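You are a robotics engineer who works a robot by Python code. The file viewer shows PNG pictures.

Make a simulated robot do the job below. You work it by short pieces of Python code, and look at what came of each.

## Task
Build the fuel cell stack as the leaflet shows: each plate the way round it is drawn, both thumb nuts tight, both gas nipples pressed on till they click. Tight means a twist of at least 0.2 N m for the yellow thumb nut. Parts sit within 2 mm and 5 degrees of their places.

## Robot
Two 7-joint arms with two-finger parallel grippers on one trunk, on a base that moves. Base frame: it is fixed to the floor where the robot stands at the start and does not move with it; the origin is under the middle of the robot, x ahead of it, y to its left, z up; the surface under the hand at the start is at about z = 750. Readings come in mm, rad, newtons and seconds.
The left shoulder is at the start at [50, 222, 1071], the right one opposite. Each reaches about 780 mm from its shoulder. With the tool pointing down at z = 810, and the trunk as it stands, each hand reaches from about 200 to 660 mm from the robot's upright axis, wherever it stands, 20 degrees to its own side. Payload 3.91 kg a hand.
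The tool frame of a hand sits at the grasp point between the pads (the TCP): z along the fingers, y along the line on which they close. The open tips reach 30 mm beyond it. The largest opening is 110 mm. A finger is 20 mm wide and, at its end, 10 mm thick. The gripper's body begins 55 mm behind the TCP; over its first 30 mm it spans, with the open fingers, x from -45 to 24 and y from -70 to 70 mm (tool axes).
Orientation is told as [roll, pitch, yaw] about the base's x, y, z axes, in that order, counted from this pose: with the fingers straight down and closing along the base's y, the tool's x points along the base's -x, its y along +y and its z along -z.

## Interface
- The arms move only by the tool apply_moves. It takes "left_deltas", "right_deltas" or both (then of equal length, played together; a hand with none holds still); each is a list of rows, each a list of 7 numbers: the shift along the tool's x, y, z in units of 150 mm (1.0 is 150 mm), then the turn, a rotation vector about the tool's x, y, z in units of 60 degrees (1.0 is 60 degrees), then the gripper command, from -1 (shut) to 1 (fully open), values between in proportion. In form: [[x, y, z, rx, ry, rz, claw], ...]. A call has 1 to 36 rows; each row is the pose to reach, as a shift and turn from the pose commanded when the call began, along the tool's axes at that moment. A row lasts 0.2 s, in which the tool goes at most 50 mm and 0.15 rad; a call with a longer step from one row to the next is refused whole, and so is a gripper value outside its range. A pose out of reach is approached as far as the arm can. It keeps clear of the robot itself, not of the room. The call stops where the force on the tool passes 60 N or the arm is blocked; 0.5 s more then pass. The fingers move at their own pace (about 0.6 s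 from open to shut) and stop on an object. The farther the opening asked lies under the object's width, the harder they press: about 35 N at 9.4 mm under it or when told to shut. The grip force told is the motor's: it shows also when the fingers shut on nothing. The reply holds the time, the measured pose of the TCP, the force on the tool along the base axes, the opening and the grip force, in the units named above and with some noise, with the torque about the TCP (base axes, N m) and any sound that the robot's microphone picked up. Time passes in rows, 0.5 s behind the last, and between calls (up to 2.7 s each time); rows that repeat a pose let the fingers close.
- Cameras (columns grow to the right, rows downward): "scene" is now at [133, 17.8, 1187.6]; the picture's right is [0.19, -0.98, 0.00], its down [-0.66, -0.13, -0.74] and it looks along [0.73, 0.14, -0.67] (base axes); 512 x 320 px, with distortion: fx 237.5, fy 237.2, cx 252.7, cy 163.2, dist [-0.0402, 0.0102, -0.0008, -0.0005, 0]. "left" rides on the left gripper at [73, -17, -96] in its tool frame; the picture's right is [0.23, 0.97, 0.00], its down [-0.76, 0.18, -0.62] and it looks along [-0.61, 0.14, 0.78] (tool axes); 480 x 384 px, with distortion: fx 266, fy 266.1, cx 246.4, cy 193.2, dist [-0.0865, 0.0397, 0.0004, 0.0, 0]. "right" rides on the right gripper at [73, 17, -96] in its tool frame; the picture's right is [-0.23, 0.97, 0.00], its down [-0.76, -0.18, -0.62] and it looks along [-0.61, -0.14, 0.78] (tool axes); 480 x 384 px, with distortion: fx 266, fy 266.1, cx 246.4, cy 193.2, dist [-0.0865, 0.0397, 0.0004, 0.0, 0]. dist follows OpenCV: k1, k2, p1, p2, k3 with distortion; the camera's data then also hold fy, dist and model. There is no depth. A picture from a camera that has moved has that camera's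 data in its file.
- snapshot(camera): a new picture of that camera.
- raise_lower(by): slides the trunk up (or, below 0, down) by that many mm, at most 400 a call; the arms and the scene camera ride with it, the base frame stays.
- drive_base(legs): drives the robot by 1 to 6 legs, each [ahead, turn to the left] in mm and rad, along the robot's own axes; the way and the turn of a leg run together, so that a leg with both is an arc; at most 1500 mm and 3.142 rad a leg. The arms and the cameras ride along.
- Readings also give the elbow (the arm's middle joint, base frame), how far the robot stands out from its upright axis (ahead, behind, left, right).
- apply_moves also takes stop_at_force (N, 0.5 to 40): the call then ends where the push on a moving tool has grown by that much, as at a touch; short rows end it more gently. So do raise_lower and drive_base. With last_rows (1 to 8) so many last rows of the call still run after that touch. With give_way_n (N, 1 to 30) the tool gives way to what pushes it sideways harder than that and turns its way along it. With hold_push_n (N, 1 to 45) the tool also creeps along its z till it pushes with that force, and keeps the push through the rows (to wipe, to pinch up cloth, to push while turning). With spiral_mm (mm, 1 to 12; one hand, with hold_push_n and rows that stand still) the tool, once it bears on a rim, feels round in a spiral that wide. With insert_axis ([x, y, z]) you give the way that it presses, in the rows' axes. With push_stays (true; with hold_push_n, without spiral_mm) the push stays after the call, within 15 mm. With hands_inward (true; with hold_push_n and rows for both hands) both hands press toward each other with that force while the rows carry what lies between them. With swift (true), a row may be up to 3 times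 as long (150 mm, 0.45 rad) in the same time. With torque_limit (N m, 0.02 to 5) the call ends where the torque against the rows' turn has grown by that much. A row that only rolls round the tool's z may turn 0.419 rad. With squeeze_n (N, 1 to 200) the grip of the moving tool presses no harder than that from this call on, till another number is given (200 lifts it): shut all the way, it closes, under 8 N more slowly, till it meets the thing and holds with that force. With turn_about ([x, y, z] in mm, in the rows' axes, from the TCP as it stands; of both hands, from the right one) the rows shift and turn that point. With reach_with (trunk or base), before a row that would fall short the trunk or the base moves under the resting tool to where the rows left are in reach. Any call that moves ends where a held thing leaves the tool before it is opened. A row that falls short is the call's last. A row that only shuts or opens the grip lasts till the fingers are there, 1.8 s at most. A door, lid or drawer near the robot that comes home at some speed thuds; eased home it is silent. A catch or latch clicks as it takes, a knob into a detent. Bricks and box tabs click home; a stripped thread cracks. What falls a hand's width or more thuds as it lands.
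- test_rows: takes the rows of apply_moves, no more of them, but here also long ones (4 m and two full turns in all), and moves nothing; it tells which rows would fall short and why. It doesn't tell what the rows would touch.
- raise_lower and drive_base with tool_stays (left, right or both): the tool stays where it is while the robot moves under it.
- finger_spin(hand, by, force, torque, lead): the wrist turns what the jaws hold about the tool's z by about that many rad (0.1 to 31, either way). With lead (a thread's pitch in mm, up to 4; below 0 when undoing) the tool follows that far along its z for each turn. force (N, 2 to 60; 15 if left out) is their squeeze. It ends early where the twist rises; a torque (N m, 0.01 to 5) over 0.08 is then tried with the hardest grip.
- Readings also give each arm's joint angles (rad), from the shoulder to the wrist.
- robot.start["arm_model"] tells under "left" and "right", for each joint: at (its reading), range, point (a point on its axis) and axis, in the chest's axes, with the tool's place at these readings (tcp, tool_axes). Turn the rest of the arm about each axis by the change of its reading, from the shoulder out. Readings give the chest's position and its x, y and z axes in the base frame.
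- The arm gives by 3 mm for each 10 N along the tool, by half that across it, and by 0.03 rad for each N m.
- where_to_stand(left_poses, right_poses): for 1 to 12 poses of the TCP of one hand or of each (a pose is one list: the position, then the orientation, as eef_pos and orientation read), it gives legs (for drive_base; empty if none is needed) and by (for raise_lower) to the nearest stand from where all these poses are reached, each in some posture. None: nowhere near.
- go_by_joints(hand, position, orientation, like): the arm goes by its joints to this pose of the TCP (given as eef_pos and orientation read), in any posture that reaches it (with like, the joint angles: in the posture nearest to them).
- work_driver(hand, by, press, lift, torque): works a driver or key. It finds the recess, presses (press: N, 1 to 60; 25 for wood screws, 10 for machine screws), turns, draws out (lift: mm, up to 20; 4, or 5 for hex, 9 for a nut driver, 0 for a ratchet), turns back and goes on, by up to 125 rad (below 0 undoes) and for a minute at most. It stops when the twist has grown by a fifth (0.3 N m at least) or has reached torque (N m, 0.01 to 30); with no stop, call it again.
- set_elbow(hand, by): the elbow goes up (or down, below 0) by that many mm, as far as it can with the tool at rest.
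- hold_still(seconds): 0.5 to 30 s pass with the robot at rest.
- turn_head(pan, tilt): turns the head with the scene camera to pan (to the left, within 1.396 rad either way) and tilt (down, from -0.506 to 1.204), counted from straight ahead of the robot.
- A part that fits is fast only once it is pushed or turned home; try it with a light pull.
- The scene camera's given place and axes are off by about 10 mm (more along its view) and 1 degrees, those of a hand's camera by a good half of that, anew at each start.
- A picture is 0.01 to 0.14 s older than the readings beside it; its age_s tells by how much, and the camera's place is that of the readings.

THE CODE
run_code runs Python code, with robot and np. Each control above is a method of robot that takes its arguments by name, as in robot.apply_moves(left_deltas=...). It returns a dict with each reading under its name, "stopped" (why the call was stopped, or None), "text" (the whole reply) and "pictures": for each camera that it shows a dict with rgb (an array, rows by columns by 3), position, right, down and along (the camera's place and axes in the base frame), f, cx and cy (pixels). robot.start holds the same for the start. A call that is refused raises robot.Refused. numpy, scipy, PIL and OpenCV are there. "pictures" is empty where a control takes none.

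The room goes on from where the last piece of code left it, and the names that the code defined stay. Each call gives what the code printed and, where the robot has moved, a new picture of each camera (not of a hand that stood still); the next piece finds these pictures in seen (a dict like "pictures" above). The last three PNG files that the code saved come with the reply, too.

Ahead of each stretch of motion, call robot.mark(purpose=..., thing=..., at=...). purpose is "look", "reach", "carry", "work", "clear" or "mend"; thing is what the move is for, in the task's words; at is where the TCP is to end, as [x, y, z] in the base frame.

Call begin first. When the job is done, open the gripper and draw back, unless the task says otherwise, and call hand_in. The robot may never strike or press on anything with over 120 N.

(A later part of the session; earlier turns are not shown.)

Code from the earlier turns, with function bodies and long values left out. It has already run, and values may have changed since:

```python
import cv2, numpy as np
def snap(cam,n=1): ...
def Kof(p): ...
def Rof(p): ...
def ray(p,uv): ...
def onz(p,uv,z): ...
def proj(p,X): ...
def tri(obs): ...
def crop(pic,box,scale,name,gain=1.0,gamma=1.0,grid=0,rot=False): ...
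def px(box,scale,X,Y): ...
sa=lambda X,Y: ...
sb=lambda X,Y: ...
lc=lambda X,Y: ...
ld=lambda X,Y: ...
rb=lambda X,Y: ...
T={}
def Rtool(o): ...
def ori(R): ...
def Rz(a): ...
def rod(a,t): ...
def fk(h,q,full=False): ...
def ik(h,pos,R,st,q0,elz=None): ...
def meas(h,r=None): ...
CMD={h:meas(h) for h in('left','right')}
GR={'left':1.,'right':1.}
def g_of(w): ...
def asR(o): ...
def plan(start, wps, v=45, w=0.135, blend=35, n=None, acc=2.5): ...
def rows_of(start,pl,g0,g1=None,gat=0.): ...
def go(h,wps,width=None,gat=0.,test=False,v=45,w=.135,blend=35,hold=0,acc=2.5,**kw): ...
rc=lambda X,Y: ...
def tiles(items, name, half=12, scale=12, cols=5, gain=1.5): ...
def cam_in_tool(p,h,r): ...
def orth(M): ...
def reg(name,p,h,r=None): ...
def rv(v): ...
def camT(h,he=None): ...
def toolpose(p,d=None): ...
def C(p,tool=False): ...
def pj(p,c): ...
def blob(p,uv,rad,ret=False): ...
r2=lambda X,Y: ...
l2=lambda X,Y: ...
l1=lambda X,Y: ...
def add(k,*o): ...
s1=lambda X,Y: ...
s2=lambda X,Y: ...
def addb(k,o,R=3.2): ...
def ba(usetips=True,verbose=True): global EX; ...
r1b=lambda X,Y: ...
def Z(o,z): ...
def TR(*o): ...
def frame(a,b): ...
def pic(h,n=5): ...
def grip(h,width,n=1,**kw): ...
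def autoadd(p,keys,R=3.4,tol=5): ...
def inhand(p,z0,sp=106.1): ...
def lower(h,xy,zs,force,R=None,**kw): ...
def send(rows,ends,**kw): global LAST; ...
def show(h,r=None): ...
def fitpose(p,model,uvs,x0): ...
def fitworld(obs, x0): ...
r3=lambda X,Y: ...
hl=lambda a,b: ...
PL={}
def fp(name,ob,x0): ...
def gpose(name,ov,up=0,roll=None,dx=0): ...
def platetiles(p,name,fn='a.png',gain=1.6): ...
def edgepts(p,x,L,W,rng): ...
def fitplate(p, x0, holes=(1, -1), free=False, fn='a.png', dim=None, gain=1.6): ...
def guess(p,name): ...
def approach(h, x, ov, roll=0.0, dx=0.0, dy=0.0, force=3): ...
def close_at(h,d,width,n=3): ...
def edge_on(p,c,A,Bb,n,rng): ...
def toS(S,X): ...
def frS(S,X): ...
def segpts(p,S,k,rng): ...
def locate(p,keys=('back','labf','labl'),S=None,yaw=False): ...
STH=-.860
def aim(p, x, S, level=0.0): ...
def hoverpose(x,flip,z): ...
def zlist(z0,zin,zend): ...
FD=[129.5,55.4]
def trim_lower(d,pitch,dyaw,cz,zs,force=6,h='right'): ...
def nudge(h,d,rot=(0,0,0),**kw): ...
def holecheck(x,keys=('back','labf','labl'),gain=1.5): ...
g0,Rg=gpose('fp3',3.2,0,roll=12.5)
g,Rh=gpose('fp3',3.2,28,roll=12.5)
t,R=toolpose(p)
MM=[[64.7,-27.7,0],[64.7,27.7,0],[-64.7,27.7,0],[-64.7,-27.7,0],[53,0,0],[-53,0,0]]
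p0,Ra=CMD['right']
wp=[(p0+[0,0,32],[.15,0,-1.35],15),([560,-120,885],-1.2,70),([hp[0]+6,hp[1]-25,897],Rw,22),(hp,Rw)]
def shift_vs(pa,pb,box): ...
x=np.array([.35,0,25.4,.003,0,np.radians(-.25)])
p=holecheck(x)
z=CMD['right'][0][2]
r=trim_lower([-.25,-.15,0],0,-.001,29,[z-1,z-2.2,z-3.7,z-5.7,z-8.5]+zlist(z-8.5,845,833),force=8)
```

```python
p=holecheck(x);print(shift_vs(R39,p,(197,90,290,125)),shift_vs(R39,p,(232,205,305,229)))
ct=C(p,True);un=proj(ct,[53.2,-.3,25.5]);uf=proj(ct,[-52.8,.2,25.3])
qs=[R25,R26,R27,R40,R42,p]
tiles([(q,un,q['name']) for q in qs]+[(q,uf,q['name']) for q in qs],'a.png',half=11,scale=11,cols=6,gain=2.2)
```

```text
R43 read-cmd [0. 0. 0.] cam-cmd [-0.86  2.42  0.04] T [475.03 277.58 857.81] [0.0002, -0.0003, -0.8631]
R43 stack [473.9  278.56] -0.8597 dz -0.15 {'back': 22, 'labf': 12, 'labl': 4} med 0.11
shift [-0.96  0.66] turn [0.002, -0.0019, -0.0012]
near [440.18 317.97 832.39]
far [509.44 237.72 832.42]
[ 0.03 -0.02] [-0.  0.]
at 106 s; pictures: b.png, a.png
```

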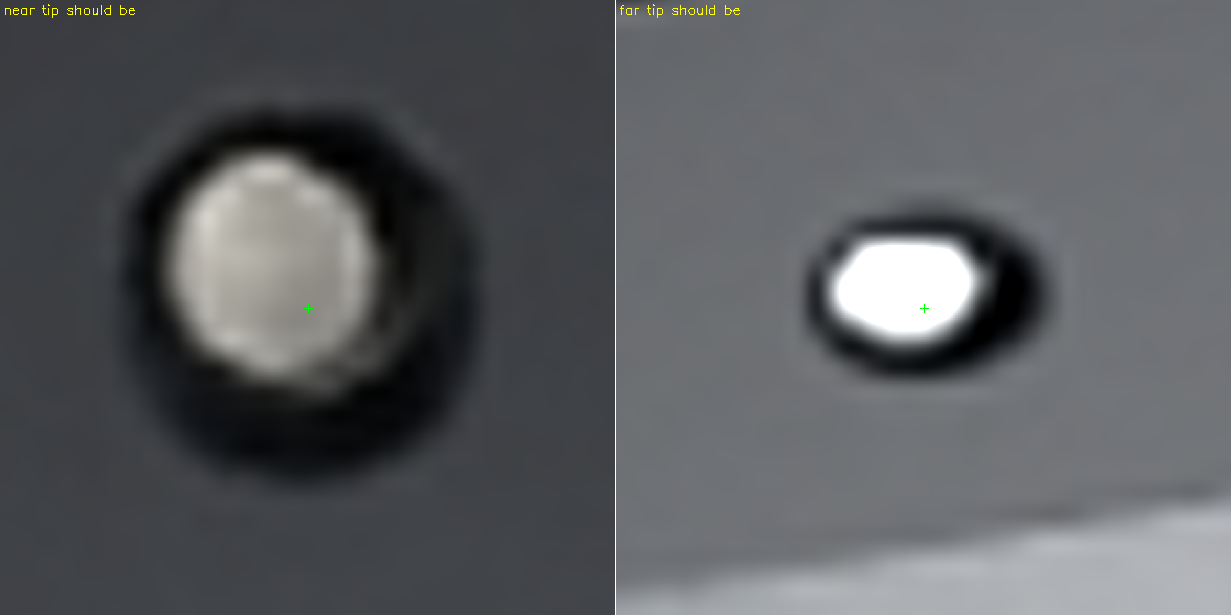

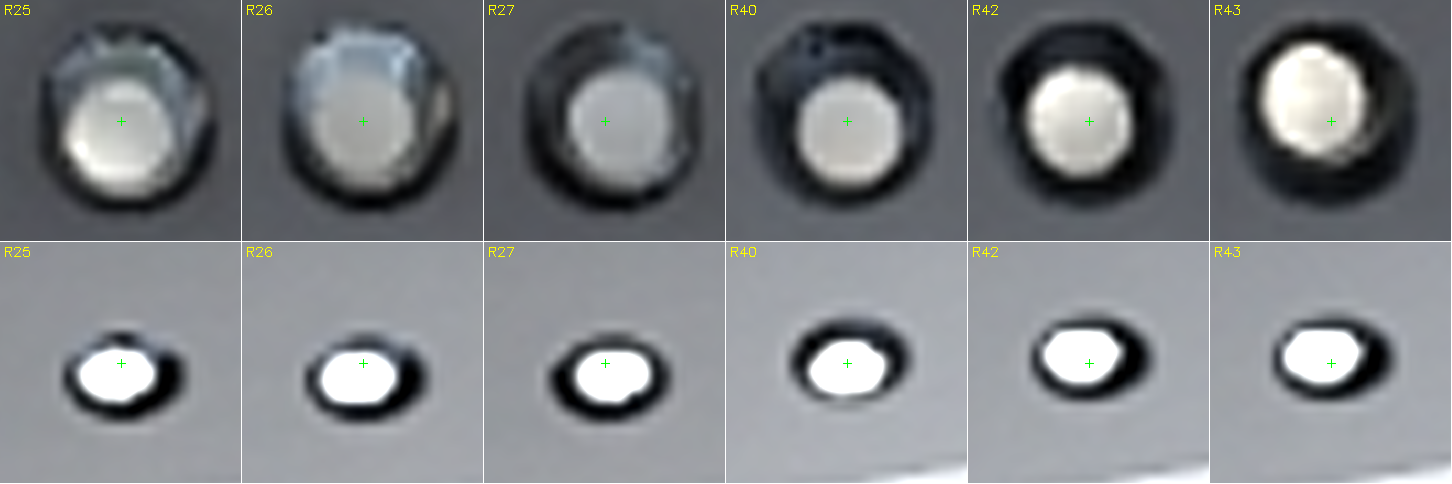

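```python
def slide(h,ds,**kw):
    p0,Ra=CMD[h];return send({h:[[*(np.array(d)/150),0,0,0,GR[h]] for d in ds]},{h:(p0+Ra@ds[-1],Ra)},**kw)
u=np.array([.8,-.6,0]);r=slide('right',[u*s+[0,0,zz] for s,zz in[(.4,.6),(.75,1.0),(1.1,1.2),(1.4,1.4)]])
p=holecheck(x)
```

```text
t=106.8 right pos [475.1 277.  857.8] ori [0.002, -0.001, -0.861] | meas-cmd [ 1.26 -0.4   1.4 ] [0.002, -0.001, 0.003] | F [1.3, 0.2, 3.6] T [0.02, 0.01, 0.07] w 55.0 gf 33.0
R44 read-cmd [ 1.26 -0.4   1.4 ] cam-cmd [0.69 2.2  0.33] T [474.42 277.7  856.95] [0.0026, -0.0018, -0.8629]
R44 stack [473.35 278.46] -0.8596 dz -1.29 {'back': 23, 'labf': 12, 'labl': 4} med 0.1
shift [-0.9   0.44] turn [0.0016, 0.0008, -0.0014]
near [439.63 318.09 831.46]
far [508.9  237.86 831.65]
at 107 s; pictures: scene, b.png
```

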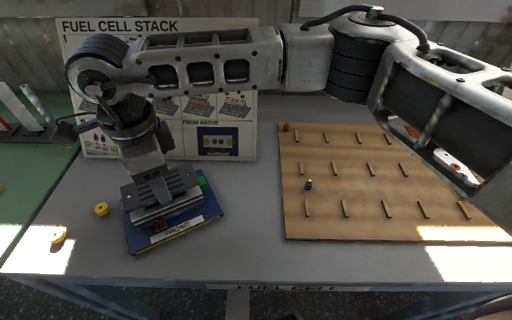

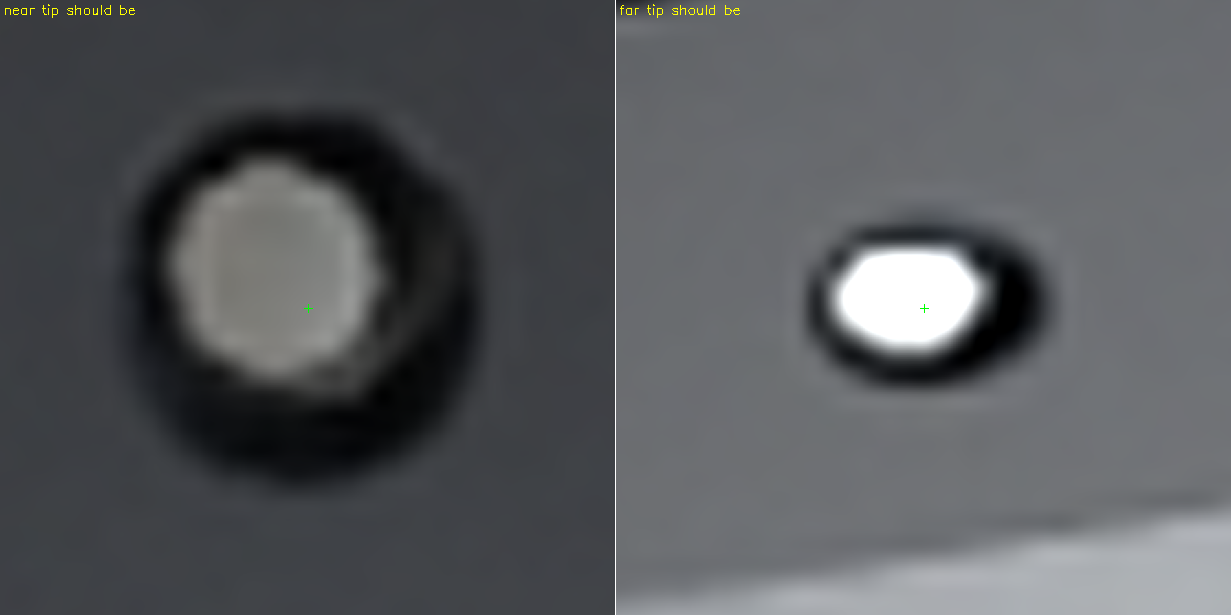

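```python
r=slide('right',[u*s+[0,0,zz] for s,zz in[(.35,-.15),(.7,-.25)]])
p=holecheck(x)
```

```text
t=107.5 right pos [474.3 277.4 855.8] ori [0.0, -0.003, -0.866] | meas-cmd [ 1.15 -0.16 -0.85] [-0.001, -0.001, -0.002] | F [1.5, -0.4, 0.4] T [0.0, -0.02, -0.03] w 55.0 gf 32.8
R45 read-cmd [ 1.15 -0.16 -0.85] cam-cmd [ 1.39  1.5  -1.12] T [473.83 277.8  856.13] [0.0002, -0.0028, -0.8657]
R45 stack [473.94 278.44] -0.8596 dz -0.5 {'back': 23, 'labf': 12, 'labl': 4} med 0.11
shift [0.28 0.32] turn [0.0039, -0.0003, 0.0013]
near [439.13 318.23 830.58]
far [508.18 237.81 830.87]
at 107 s; pictures: scene, b.png
```

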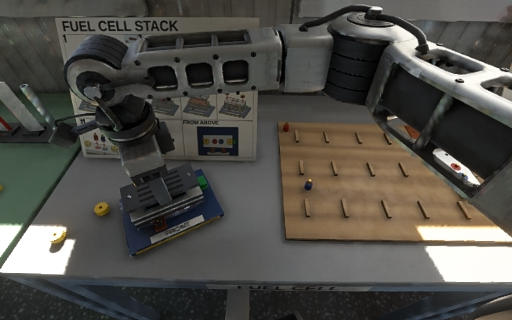

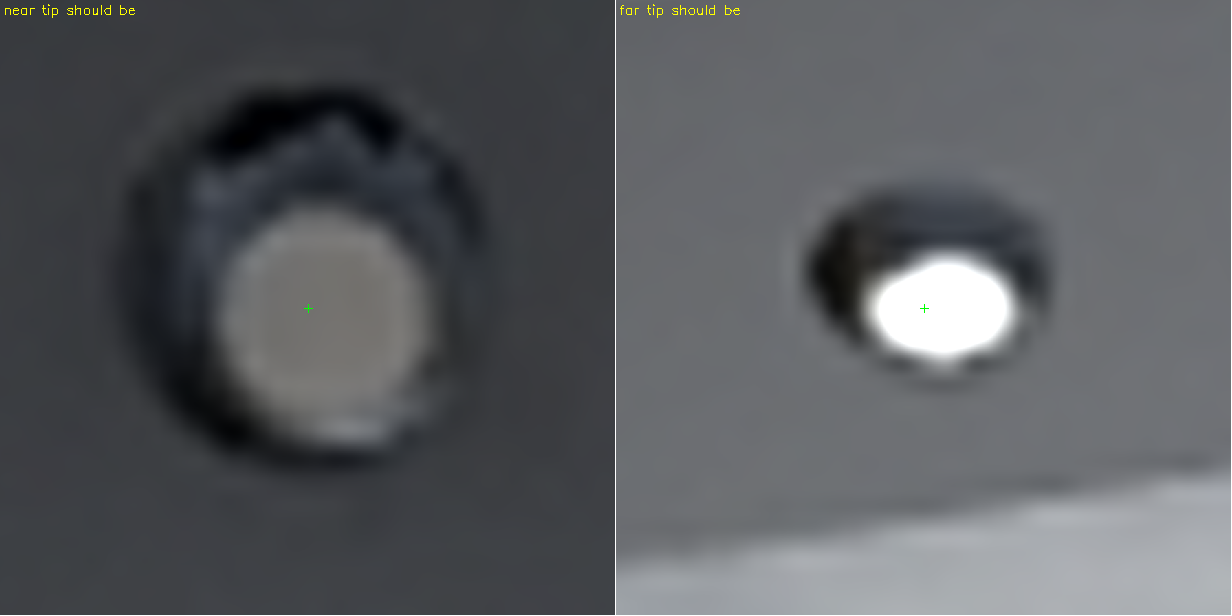

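```python
z=CMD['right'][0][2]
r=trim_lower(-u*.7,0,0,29,[z-1.5,z-4,z-7.5]+zlist(z-7.5,845,833.5),force=6)
assert r['right_eef_pos'][2]<838.5
robot.mark(purpose='clear',thing='third flow plate',at=[474,279,890])
r=grip('right',70);CMD['right']=meas('right')
p=pic('right');x=fitplate(p,x,holes=(),dim=FD,fn=None);t,R=toolpose(p);print('placed',t+R@x[:3],np.degrees(ori(R@rv(x[3:]))))
crop(p,(100,0,400,280),3,'c.png',gain=1.5,grid=20)
PL['cuR']=(PL['cuR'][0]+[-2,.5,.8],PL['cuR'][1])
g0,Rg=gpose('cuR',2.5,0,roll=0);g,Rh=gpose('cuR',2.5,34,roll=0)
p0=CMD['right'][0]
wp=[([p0[0],p0[1],895],STH,22),([600,60,890],-1.0,90),([g[0]-20,g[1]+30,865],Rh,35),(g,Rh)]
go('right',wp+[(g0,Rg)],test=True)
```

```text
t=109.9 right pos [474.4 277.9 835.2] ori [0.0, -0.001, -0.863] | meas-cmd [0. 0. 0.] [0.0, 0.0, 0.001] | F [0.7, -1.4, 2.2] T [0.06, -0.01, 0.02] w 55.0 gf 32.7
t=110.5 right pos [474.1 278.2 833.2] ori [0.001, -0.001, -0.863] | meas-cmd [-0.3  0.3 -2. ] [0.001, -0.0, 0.001] | F [-0.1, 0.6, -0.4] T [0.02, 0.01, 0.03] w 70.1 gf 0.1
R46 read-cmd [0. 0. 0.] cam-cmd [ 0.83 -0.53 -1.22] T [474.27 278.09 832.96] [0.0012, -0.0012, -0.8631]
R46 plate in tool [ 1.92  0.04 23.14] deg [ 0.15  0.08 -0.42] med 0.2 n 87 holes [] 
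placed [473.09 279.58 809.81] [ -0.08   0.01 -49.03]
20 every row is in reach
at 111 s; pictures: scene, right, c.png
```

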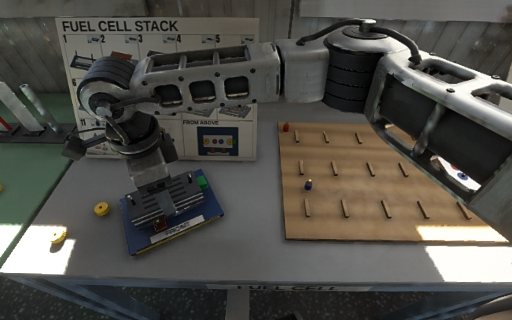

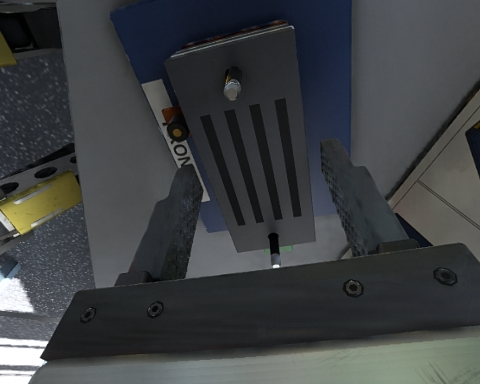

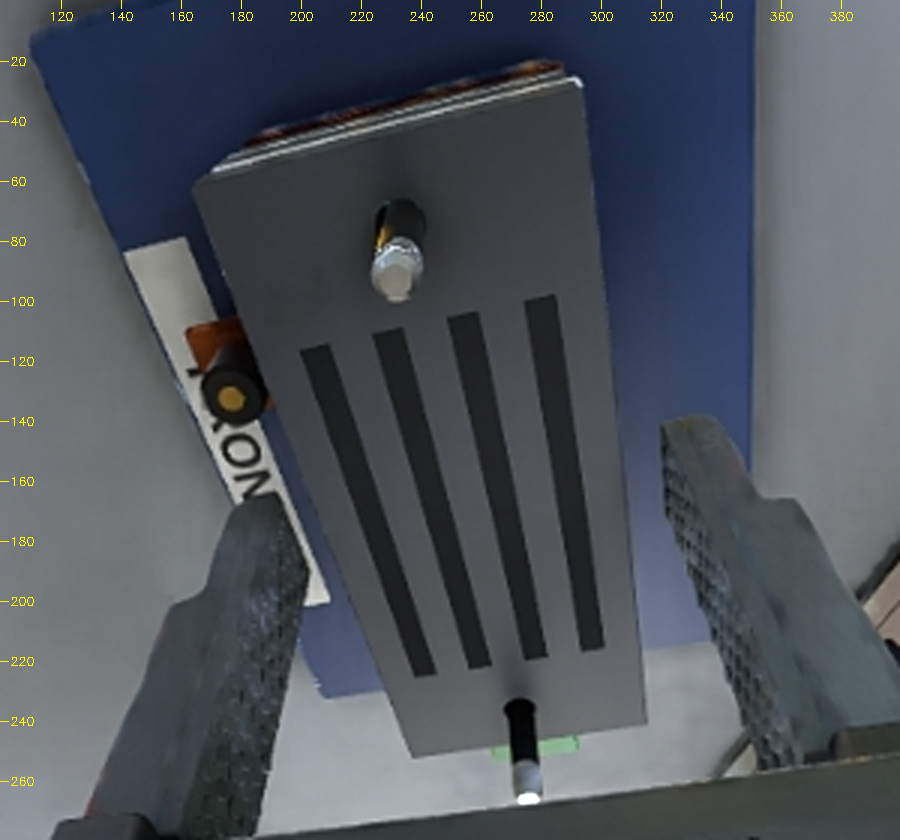

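```python
PL['cuR']=(np.array([829.5,-298.5,766.]),PL['cuR'][1])
g0,Rg=gpose('cuR',2.5,0,roll=0);g,Rh=gpose('cuR',2.5,34,roll=0)
robot.mark(purpose='reach',thing='copper plate with the red terminal',at=list(g0))
wp=[([p0[0],p0[1],895],STH,22),([600,60,890],-1.0,90),([g[0]-20,g[1]+30,868],Rh,35),(g,Rh)]
r=go('right',wp);print(r['right_joint angles'],r['right_elbow'],r['chest position'])
p=pic('right');crop(p,(60,0,440,280),3,'b.png',gain=1.5,grid=20)
x=fitplate(p,guess(p,'cuR'))
t,R=toolpose(p);print(t+R@x[:3],np.degrees(ori(R@rv(x[3:]))))
```

```text
t=115.0 right pos [ 829.4 -297.9  825.9] ori [0.0, 0.0, -1.36] | meas-cmd [-0.1  0.6 -1.6] [0.0, 0.0, -0.0] | F [-0.1, -0.2, 0.3] T [0.02, 0.01, -0.02] w 70.1 gf 0.1
[1.368, 1.196, -1.456, 0.878, -1.581, 1.466, -1.6] [544.1, -329.8, 1046.4] [153.5, 16.7, 1069.5]
R47 read-cmd [-0.1  0.6 -1.6] cam-cmd [ 0.15  1.49 -1.23] T [ 829.5  -297.99  826.69] [0.0008, -0.0, -1.3593]
R47 plate in tool [-0.38 -0.14 60.01] deg [ 0.43 -0.47  0.07] med 0.13 n 17 holes [ 0.   -0.   -0.01  0.01] 
[ 829.49 -298.38  766.68] [ -0.38  -0.47 -77.95]
at 115 s; pictures: scene, right, b.png, a.png
```

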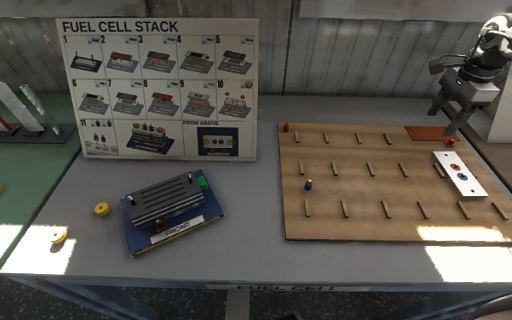

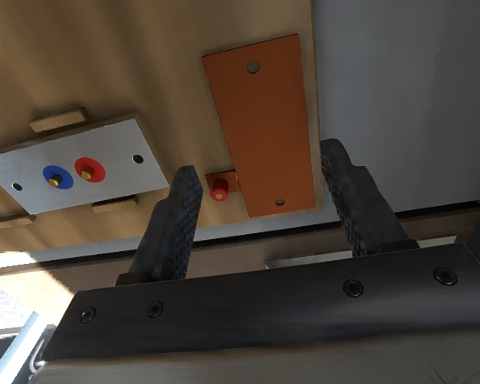

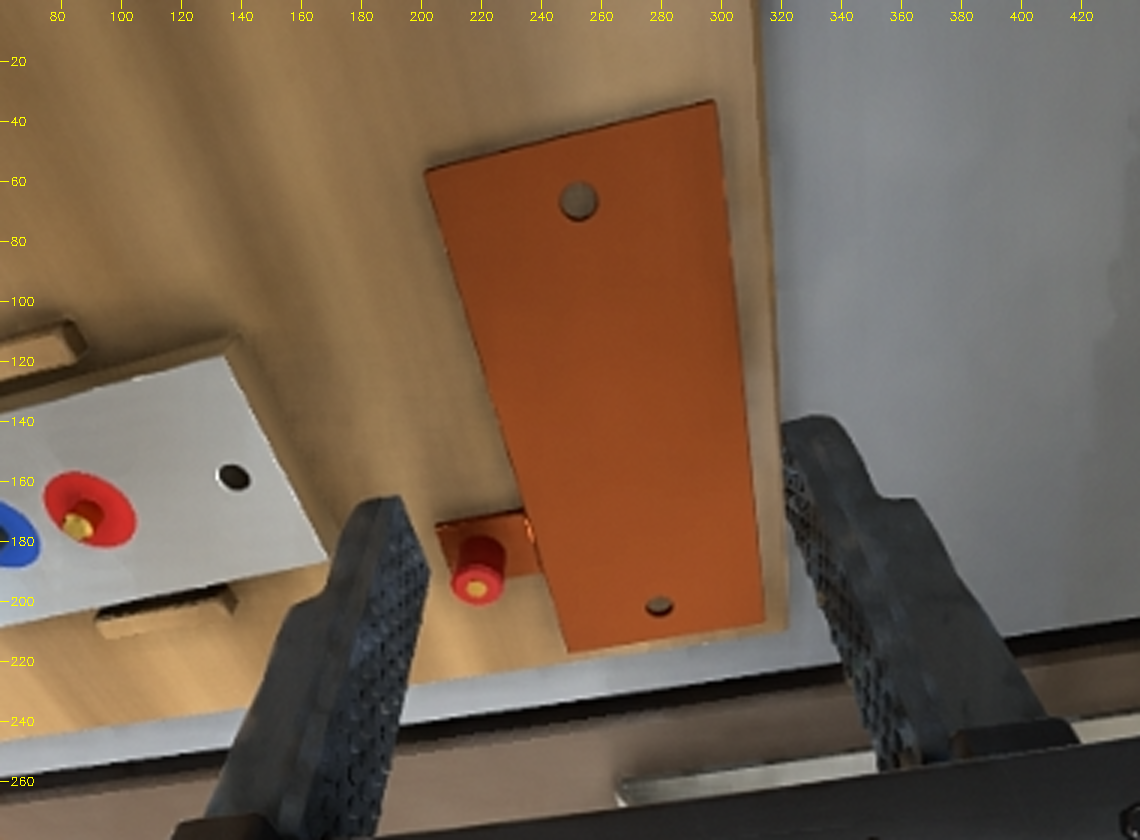

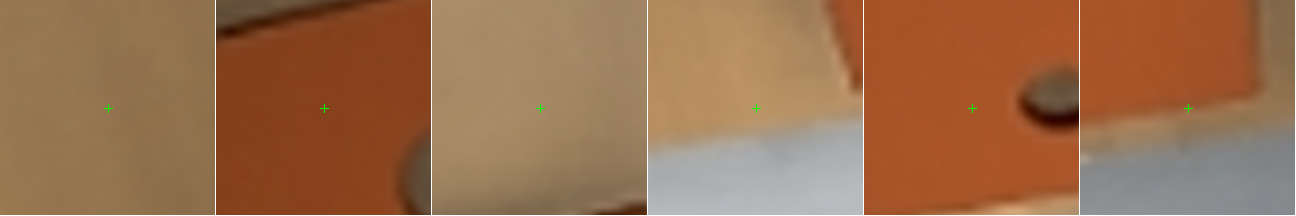

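```python
x,e=fitpose(p,MM,[px((60,0),3,*a) for a in[(425,173),(714,102),(765,622),(569,653),(578,201),(659,606)]],x);print(x[:3],np.degrees(x[3:]),e)
x=fitplate(p,x,dim=[129.7,55.7]);print(t+R@x[:3],np.degrees(ori(R@rv(x[3:]))))
ct=C(p,True);print('tab',onz(ct,px((60,0),3,437,528),x[2])-x[:3],onz(ct,px((60,0),3,523,514),x[2])-x[:3])
print('topfar',onz(C(p),px((60,0),3,233,477),767.6),T['topfar'])
```

```text
[-8.01  6.94 68.02] [ 0.01 -0.21 -0.28] 0.13725461201291805
R47 plate in tool [-7.78  7.05 66.47] deg [-0.05  0.66 -0.25] med 0.16 n 88 holes [ 0.02  0.09  0.01 -0.02] 
[ 838.07 -304.11  760.23] [  0.1    0.66 -77.64]
tab [-14.77 -50.63  -0.  ] [-15.22 -28.48  -0.  ]
topfar [ 746.98 -309.43  767.6 ] [ 749.3  -308.36  767.65]
at 115 s; pictures: a.png
```

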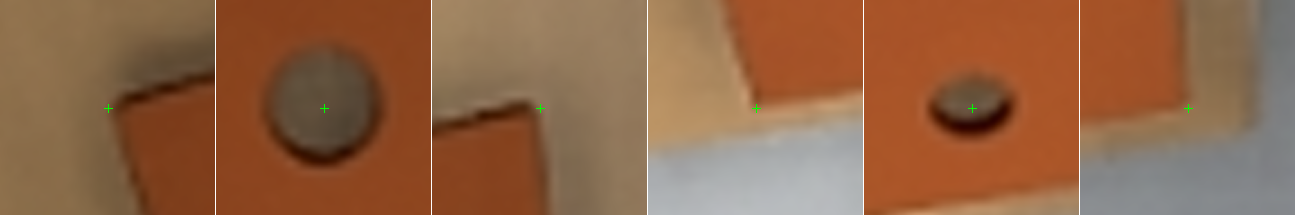

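```python
x[3]=0;x[4]=0
r=approach('right',x,5.0,roll=0,dx=-.7,force=2.5)
p=pic('right');x=fitplate(p,[-.7,0,27.5,0,0,0],dim=[129.7,55.7])
assert abs(x[2]-27.3)<1.5 and abs(x[1])<3 and x[0]<2.5
r=close_at('right',[0,.7*x[1],.3 if r['right_ft_force'][2]<1.5 else -.2],46,2)
p=pic('right');x=fitplate(p,x*[1,0,1,1,1,1],dim=[129.7,55.7],fn='b.png')
```

```text
t=117.8 right pos [ 836.8 -304.9  787.8] ori [0.001, 0.0, -1.36] | meas-cmd [-1.07 -0.96 -0.01] [0.0, -0.001, -0.004] | F [0.1, -0.1, 1.6] T [0.0, 0.04, -0.03] w 70.1 gf 0.0
    ["stopped in row 11 (right hand): the force on the tool changed by as much as was asked; the commanded pose now lies on the row's line, as far along as the tool got"]
R48 read-cmd [-1.07 -0.96 -0.01] cam-cmd [0.72 0.72 0.25] T [ 837.64 -304.14  787.86] [0.0013, -0.0006, -1.3597]
R48 plate in tool [ 0.09  0.31 28.66] deg [ 0.26  0.32 -0.31] med 0.17 n 88 holes [-0.02  0.02  0.05 -0.37] 
t=118.6 right pos [ 838.5 -302.9  787.4] ori [0.0, 0.0, -1.36] | meas-cmd [ 0.42  1.   -0.61] [0.0, 0.0, -0.004] | F [-1.3, -1.2, 0.9] T [0.1, 0.05, -0.01] w 55.3 gf 32.7
R49 read-cmd [ 0.42  1.   -0.61] cam-cmd [1.1  1.29 0.21] T [ 838.45 -303.29  787.84] [0.0003, -0.0008, -1.3585]
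R49 plate in tool [ 0.24  0.11 28.71] deg [-0.09  0.41 -0.26] med 0.16 n 87 holes [ 0.21  0.03  0.03 -0.12]
at 119 s; pictures: scene, right, a.png, b.png
```

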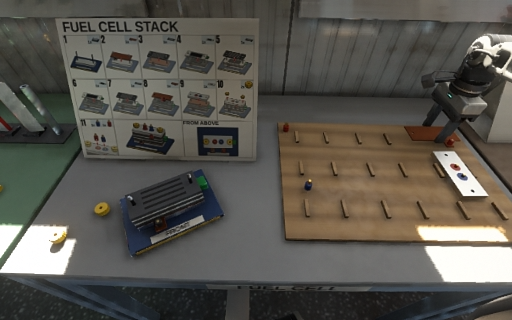

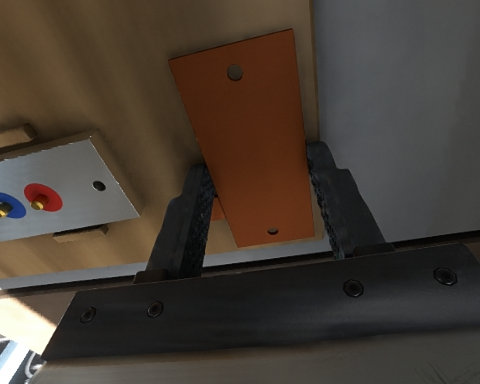

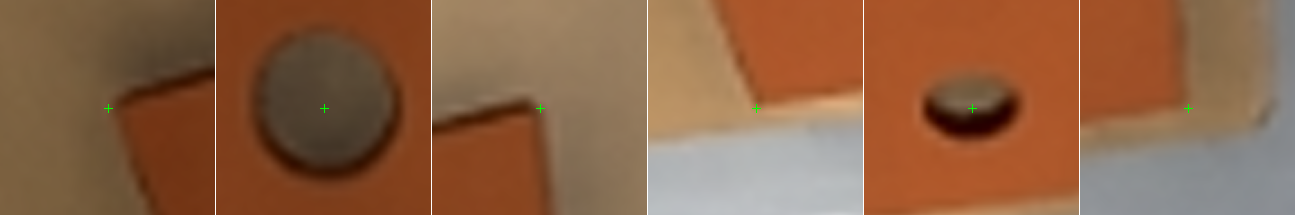

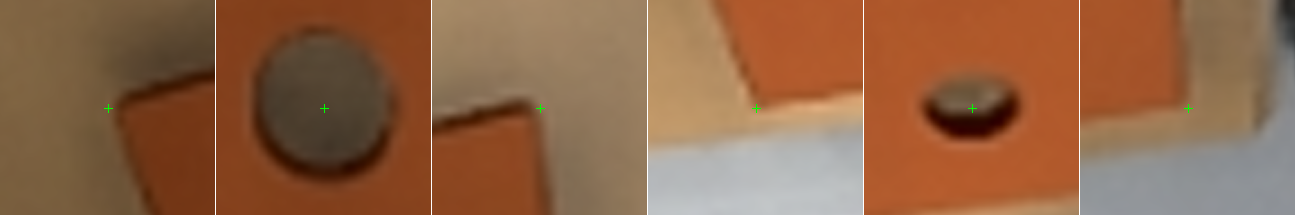

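```python
CD=[129.7,55.7];SC=np.array([474.2,278.7])
hp,Rw=hoverpose(x*[1,1,1,0,0,1],False,872)
robot.mark(purpose='carry',thing='copper plate with the red terminal',at=[hp[0],hp[1],841])
p0,Ra=CMD['right']
r=go('right',[(p0+[0,0,14],Ra)],v=12,acc=1.5)
p=pic('right');x1=fitplate(p,x,dim=CD,fn=None)
assert abs(x1[2]-x[2])<.8 and np.abs(np.degrees(x1[3:5]-x[3:5])).max()<1.5
wp=[(p0+[0,0,45],Ra,25),([650,-10,890],-1.15,80),([hp[0]+13,hp[1]-22,896],Rw,22),(hp,Rw)]
r=go('right',wp,acc=3)
p=pic('right');x=fitplate(p,x1,dim=CD);crop(p,(100,0,400,280),3,'c.png',gain=1.5,grid=20)
S,dz=locate(p);xy,Rn=aim(p,x,S,level=.3)
```

```text
t=119.5 right pos [ 838.  -305.5  803.3] ori [0.001, 0.0, -1.36] | meas-cmd [-0.08 -1.6   1.29] [0.0, -0.001, -0.004] | F [-0.6, 0.2, -1.9] T [0.01, -0.04, -0.01] w 55.3 gf 32.3
R50 read-cmd [-0.08 -1.6   1.29] cam-cmd [-0.44  2.56 -0.49] T [ 837.96 -303.95  802.37] [0.0008, -0.0013, -1.3585]
R50 plate in tool [ 0.08  0.01 28.38] deg [-1.53 -0.91 -0.27] med 0.29 n 88 holes [-0.    0.08  0.07  1.74] 
t=123.9 right pos [473.4 277.5 871.1] ori [-0.002, 0.001, -0.868] | meas-cmd [-0.88 -0.95 -0.9 ] [-0.001, 0.002, -0.003] | F [-0.2, 0.0, -2.6] T [0.04, 0.03, 0.0] w 55.3 gf 33.0
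R51 read-cmd [-0.88 -0.95 -0.9 ] cam-cmd [-0.37  0.68 -0.01] T [473.9  278.25 871.68] [-0.0022, 0.0003, -0.8665]
R51 plate in tool [ 0.29  0.02 29.13] deg [ 0.07  0.12 -0.34] med 0.21 n 88 holes [-0.08  0.5   0.14 -0.07] 
R51 stack [474.63 278.66] -0.8597 dz -0.17 {'back': 23, 'labf': 12, 'labl': 4} med 0.11
shift [0.89 0.18] turn [0.001, -0.0025, 0.0007]
at 124 s; pictures: scene, right, a.png, c.png
```

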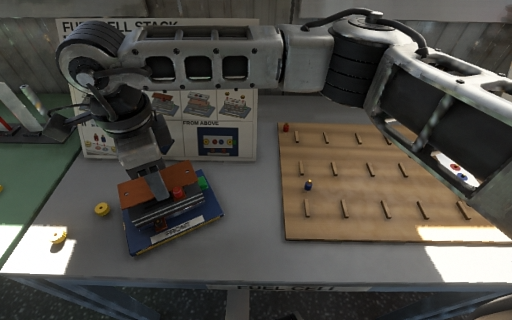

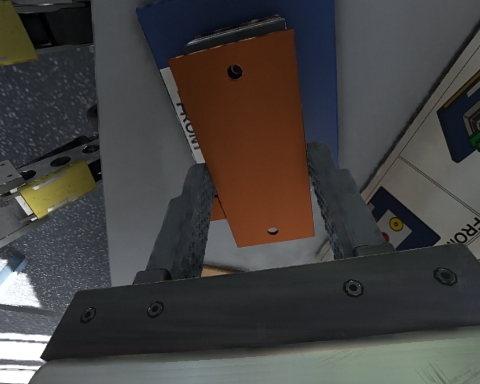

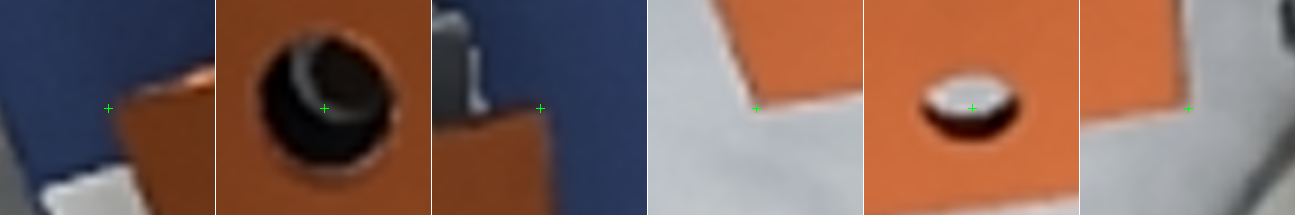

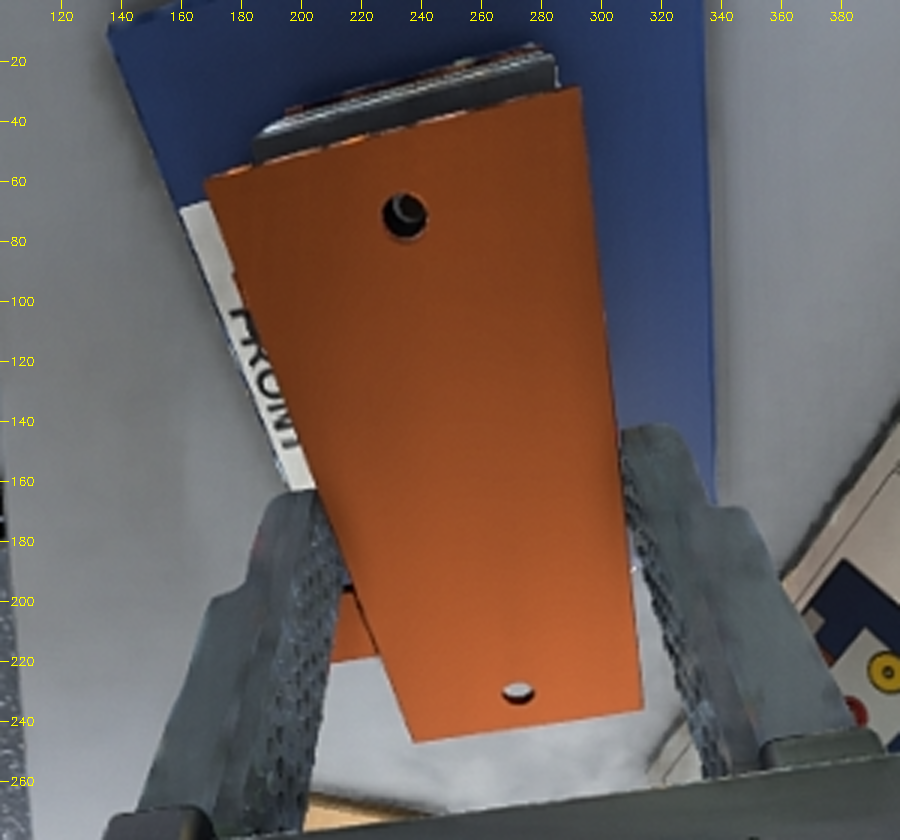

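```python
x=np.array([.25,.05,29,0,.002,np.radians(-.28)])
r=lower('right',CMD['right'][0][:2]+[.6,.5],[870,867.5,865,862.5,860.5],4,R=Rn)
p=holecheck(x)
```

```text
t=125.3 right pos [474.5 279.5 860.5] ori [0.004, -0.005, -0.867] | meas-cmd [-0.38  0.55  0.  ] [-0.002, -0.004, -0.003] | F [-0.2, 0.8, -2.7] T [-0.01, 0.0, 0.02] w 55.3 gf 32.9
R52 read-cmd [-0.38  0.55  0.  ] cam-cmd [-0.54  0.4  -0.91] T [474.64 279.22 860.32] [0.0034, -0.0035, -0.8657]
R52 stack [473.95 279.4 ] -0.8596 dz -0.08 {'back': 23, 'labf': 12, 'labl': 4} med 0.11
shift [-0.6  0. ] turn [-0.001, 0.0035, 0.0008]
near [440.1  319.62 831.24]
far [509.2  239.24 831.4 ]
at 125 s; pictures: scene, right, b.png
```

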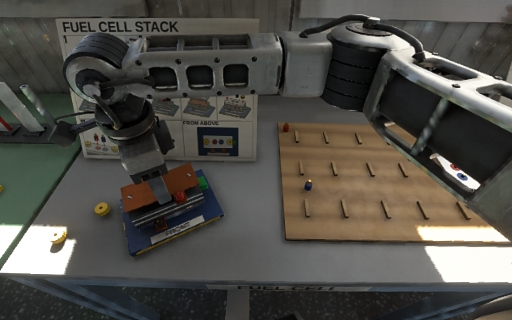

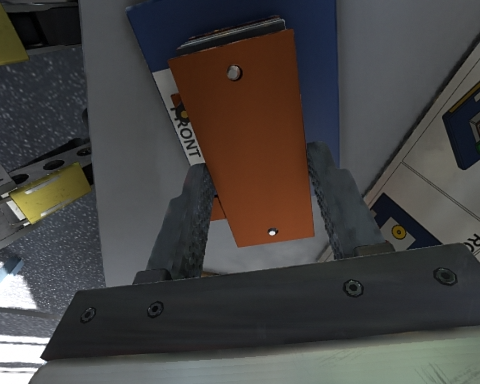

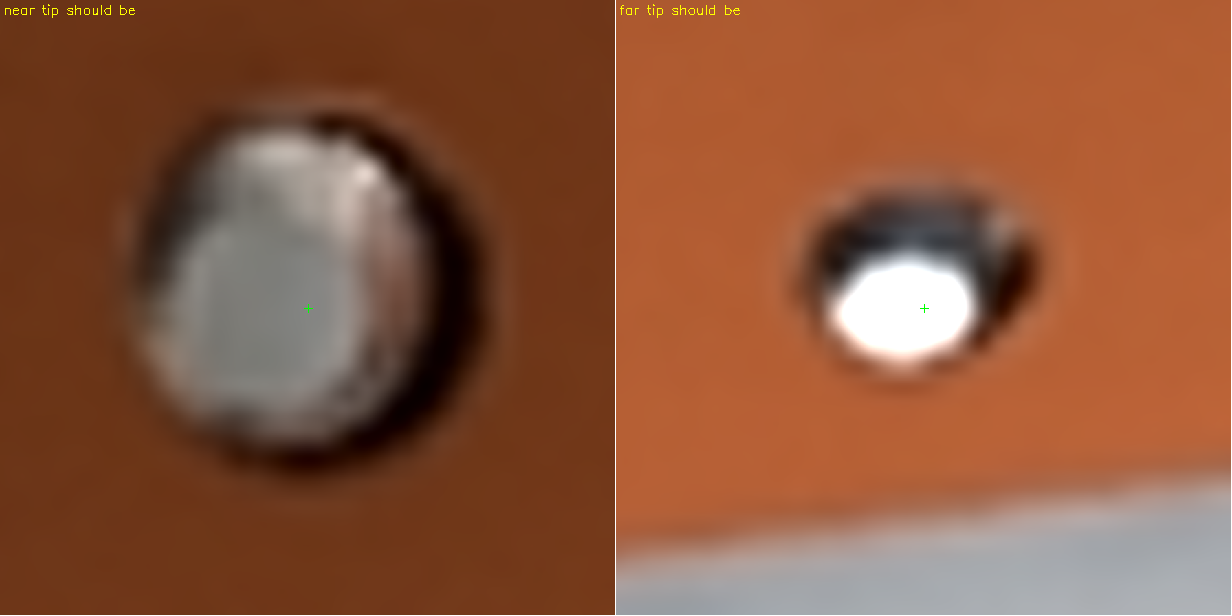

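```python
r=slide('right',[[.2,-.55,.6],[.25,-.65,1.5]])
p=holecheck(x)
```

```text
t=126.1 right pos [473.7 279.6 859.8] ori [0.004, -0.007, -0.867] | meas-cmd [-0.52  0.88  0.8 ] [-0.004, -0.005, -0.003] | F [-0.2, -0.1, -2.3] T [0.0, -0.01, 0.02] w 55.3 gf 32.7
R53 read-cmd [-0.52  0.88  0.8 ] cam-cmd [ 0.91  1.44 -0.46] T [474.22 279.31 859.19] [0.0037, -0.0052, -0.8656]
R53 stack [474.46 278.84] -0.8596 dz 0.44 {'back': 23, 'labf': 12, 'labl': 4} med 0.11
shift [ 0.32 -0.65] turn [0.0, 0.0048, 0.0007]
near [439.73 319.68 830.02]
far [508.83 239.3  830.35]
at 126 s; pictures: scene, b.png
```

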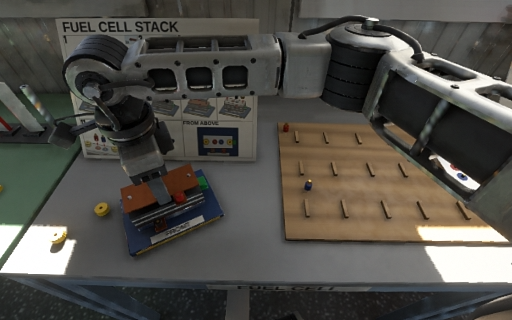

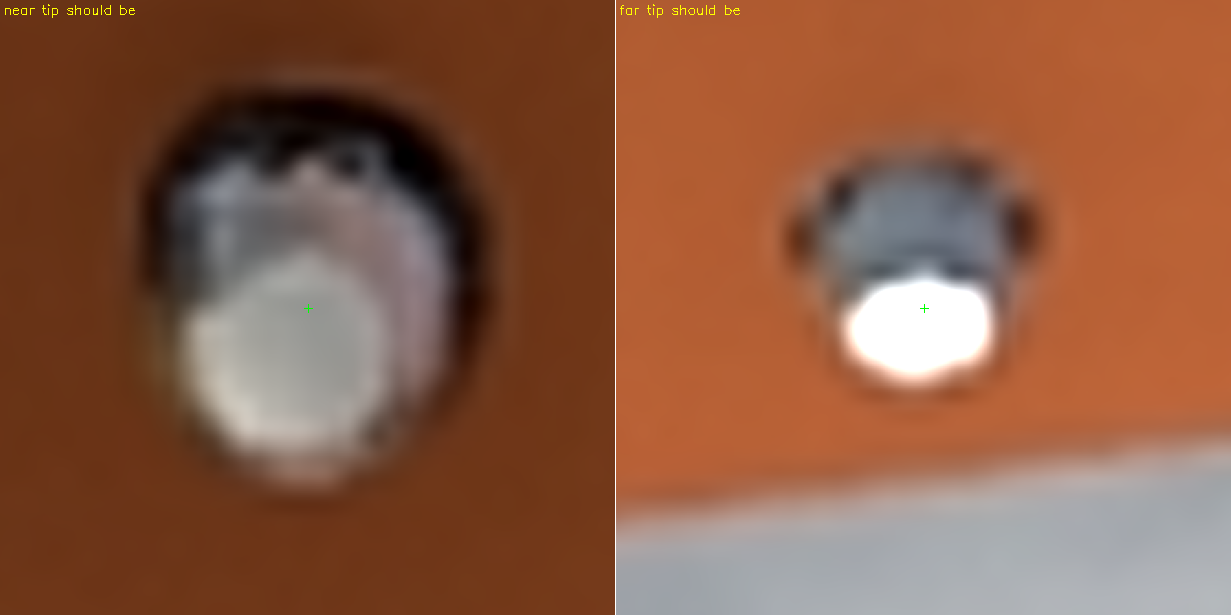

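```python
z=CMD['right'][0][2]
r=trim_lower([-.6,-.3,0],0,0,30,[z-.5,z-1.3,z-2.4,z-3.8,z-5.8,z-8.5,z-11.5,z-14,z-16,z-17.6,z-19,z-20.3],force=5)
assert r['right_eef_pos'][2]<844.5
robot.mark(purpose='clear',thing='copper plate with the red terminal',at=[474,279,890])
r=grip('right',68);CMD['right']=meas('right')
p=pic('right');x=fitplate(p,x,holes=(),dim=CD,fn=None);t,R=toolpose(p);print('placed',t+R@x[:3],np.degrees(ori(R@rv(x[3:]))))
crop(p,(100,0,400,280),3,'c.png',gain=1.5,grid=20)
```

```text
t=129.2 right pos [474.5 278.7 842. ] ori [0.004, -0.005, -0.867] | meas-cmd [0. 0. 0.] [-0.002, -0.004, -0.003] | F [-0.4, 0.2, -2.3] T [0.03, 0.01, -0.04] w 55.3 gf 32.6
    ["stopped in row 12 (right hand): the force on the tool changed by as much as was asked; the commanded pose now lies on the row's line, as far along as the tool got"]
t=129.7 right pos [474.5 278.8 842.1] ori [0.006, -0.005, -0.867] | meas-cmd [0.  0.1 0.1] [-0.001, -0.005, -0.003] | F [-0.8, -0.8, -0.6] T [0.01, -0.01, 0.03] w 68.6 gf 0.1
R54 read-cmd [0. 0. 0.] cam-cmd [-0.24  0.69 -0.95] T [474.45 278.94 841.91] [0.0054, -0.0042, -0.8659]
R54 plate in tool [ 1.46 -0.02 28.94] deg [-0.11 -0.3  -0.41] med 0.18 n 88 holes [] 
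placed [473.69 280.05 812.96] [  0.41  -0.54 -49.21]
at 130 s; pictures: scene, right, c.png
```

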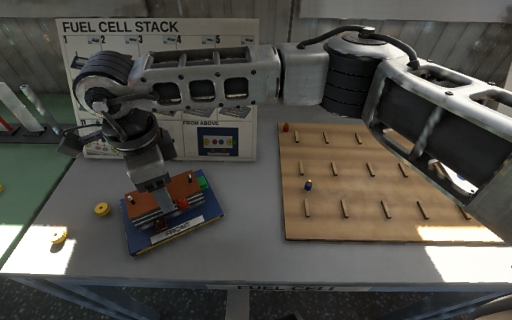

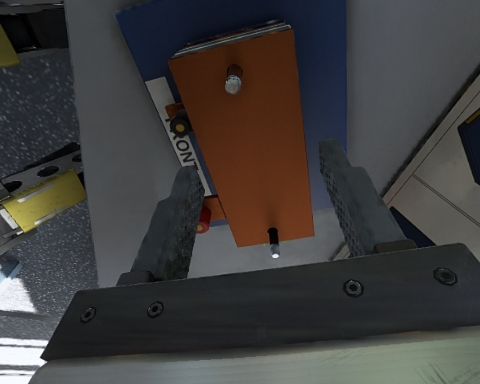

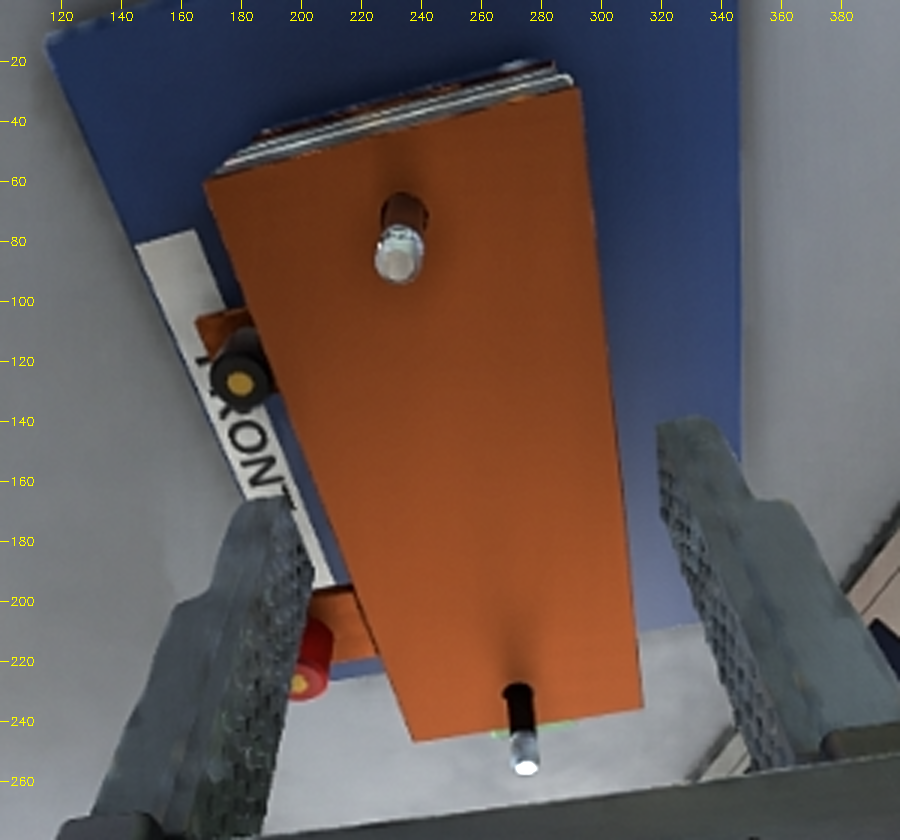

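```python
PL['top']=(np.array([696.8,-321.3,767.6]),PL['top'][1])
g0,Rg=gpose('top',3,0,roll=0);g,Rh=gpose('top',3,30,roll=0)
robot.mark(purpose='reach',thing='top end plate',at=list(g0))
p0=CMD['right'][0]
wp=[([p0[0],p0[1],897],STH,20),([580,20,892],-1.75,90),([g[0]-10,g[1]+30,866],Rh,35),(g,Rh)]
go('right',wp+[(g0,Rg)],test=True)
r=go('right',wp);print(r['right_joint angles'],r['right_elbow'],r['chest position'])
p=pic('right');crop(p,(60,0,440,280),3,'b.png',gain=1.2,grid=20)
x=fitplate(p,guess(p,'top'),gain=1.2,dim=FD)
t,R=toolpose(p);print(t+R@x[:3],np.degrees(ori(R@rv(x[3:]))))
q=pic('scene');crop(q,(100,140,240,260),8,'c.png',gain=1.6,grid=10)
```

```text
21 every row is in reach
t=134.3 right pos [ 695.8 -322.2  822. ] ori [0.0, -0.003, -2.908] | meas-cmd [-1.  -0.9 -2.6] [-0.001, 0.003, 0.002] | F [0.4, 0.2, 0.2] T [-0.01, -0.03, -0.01] w 68.6 gf 0.0
[1.196, 1.696, -1.433, 1.634, -1.538, 1.337, 0.204] [434.7, -423.7, 1078.7] [153.5, 16.7, 1069.8]
R55 read-cmd [-1.  -0.9 -2.6] cam-cmd [-0.96  0.3  -3.29] T [ 696.26 -321.56  823.03] [0.0, -0.0013, -2.9077]
R55 plate in tool [ 0.47 -1.35 54.1 ] deg [0.47 0.17 0.24] med 0.14 n 88 holes [-0.01  0.01 -0.06  0.28] 
[ 696.34 -320.15  768.93] [  -0.47    0.1  -166.84]
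at 134 s; pictures: scene, right, b.png, a.png, c.png
```

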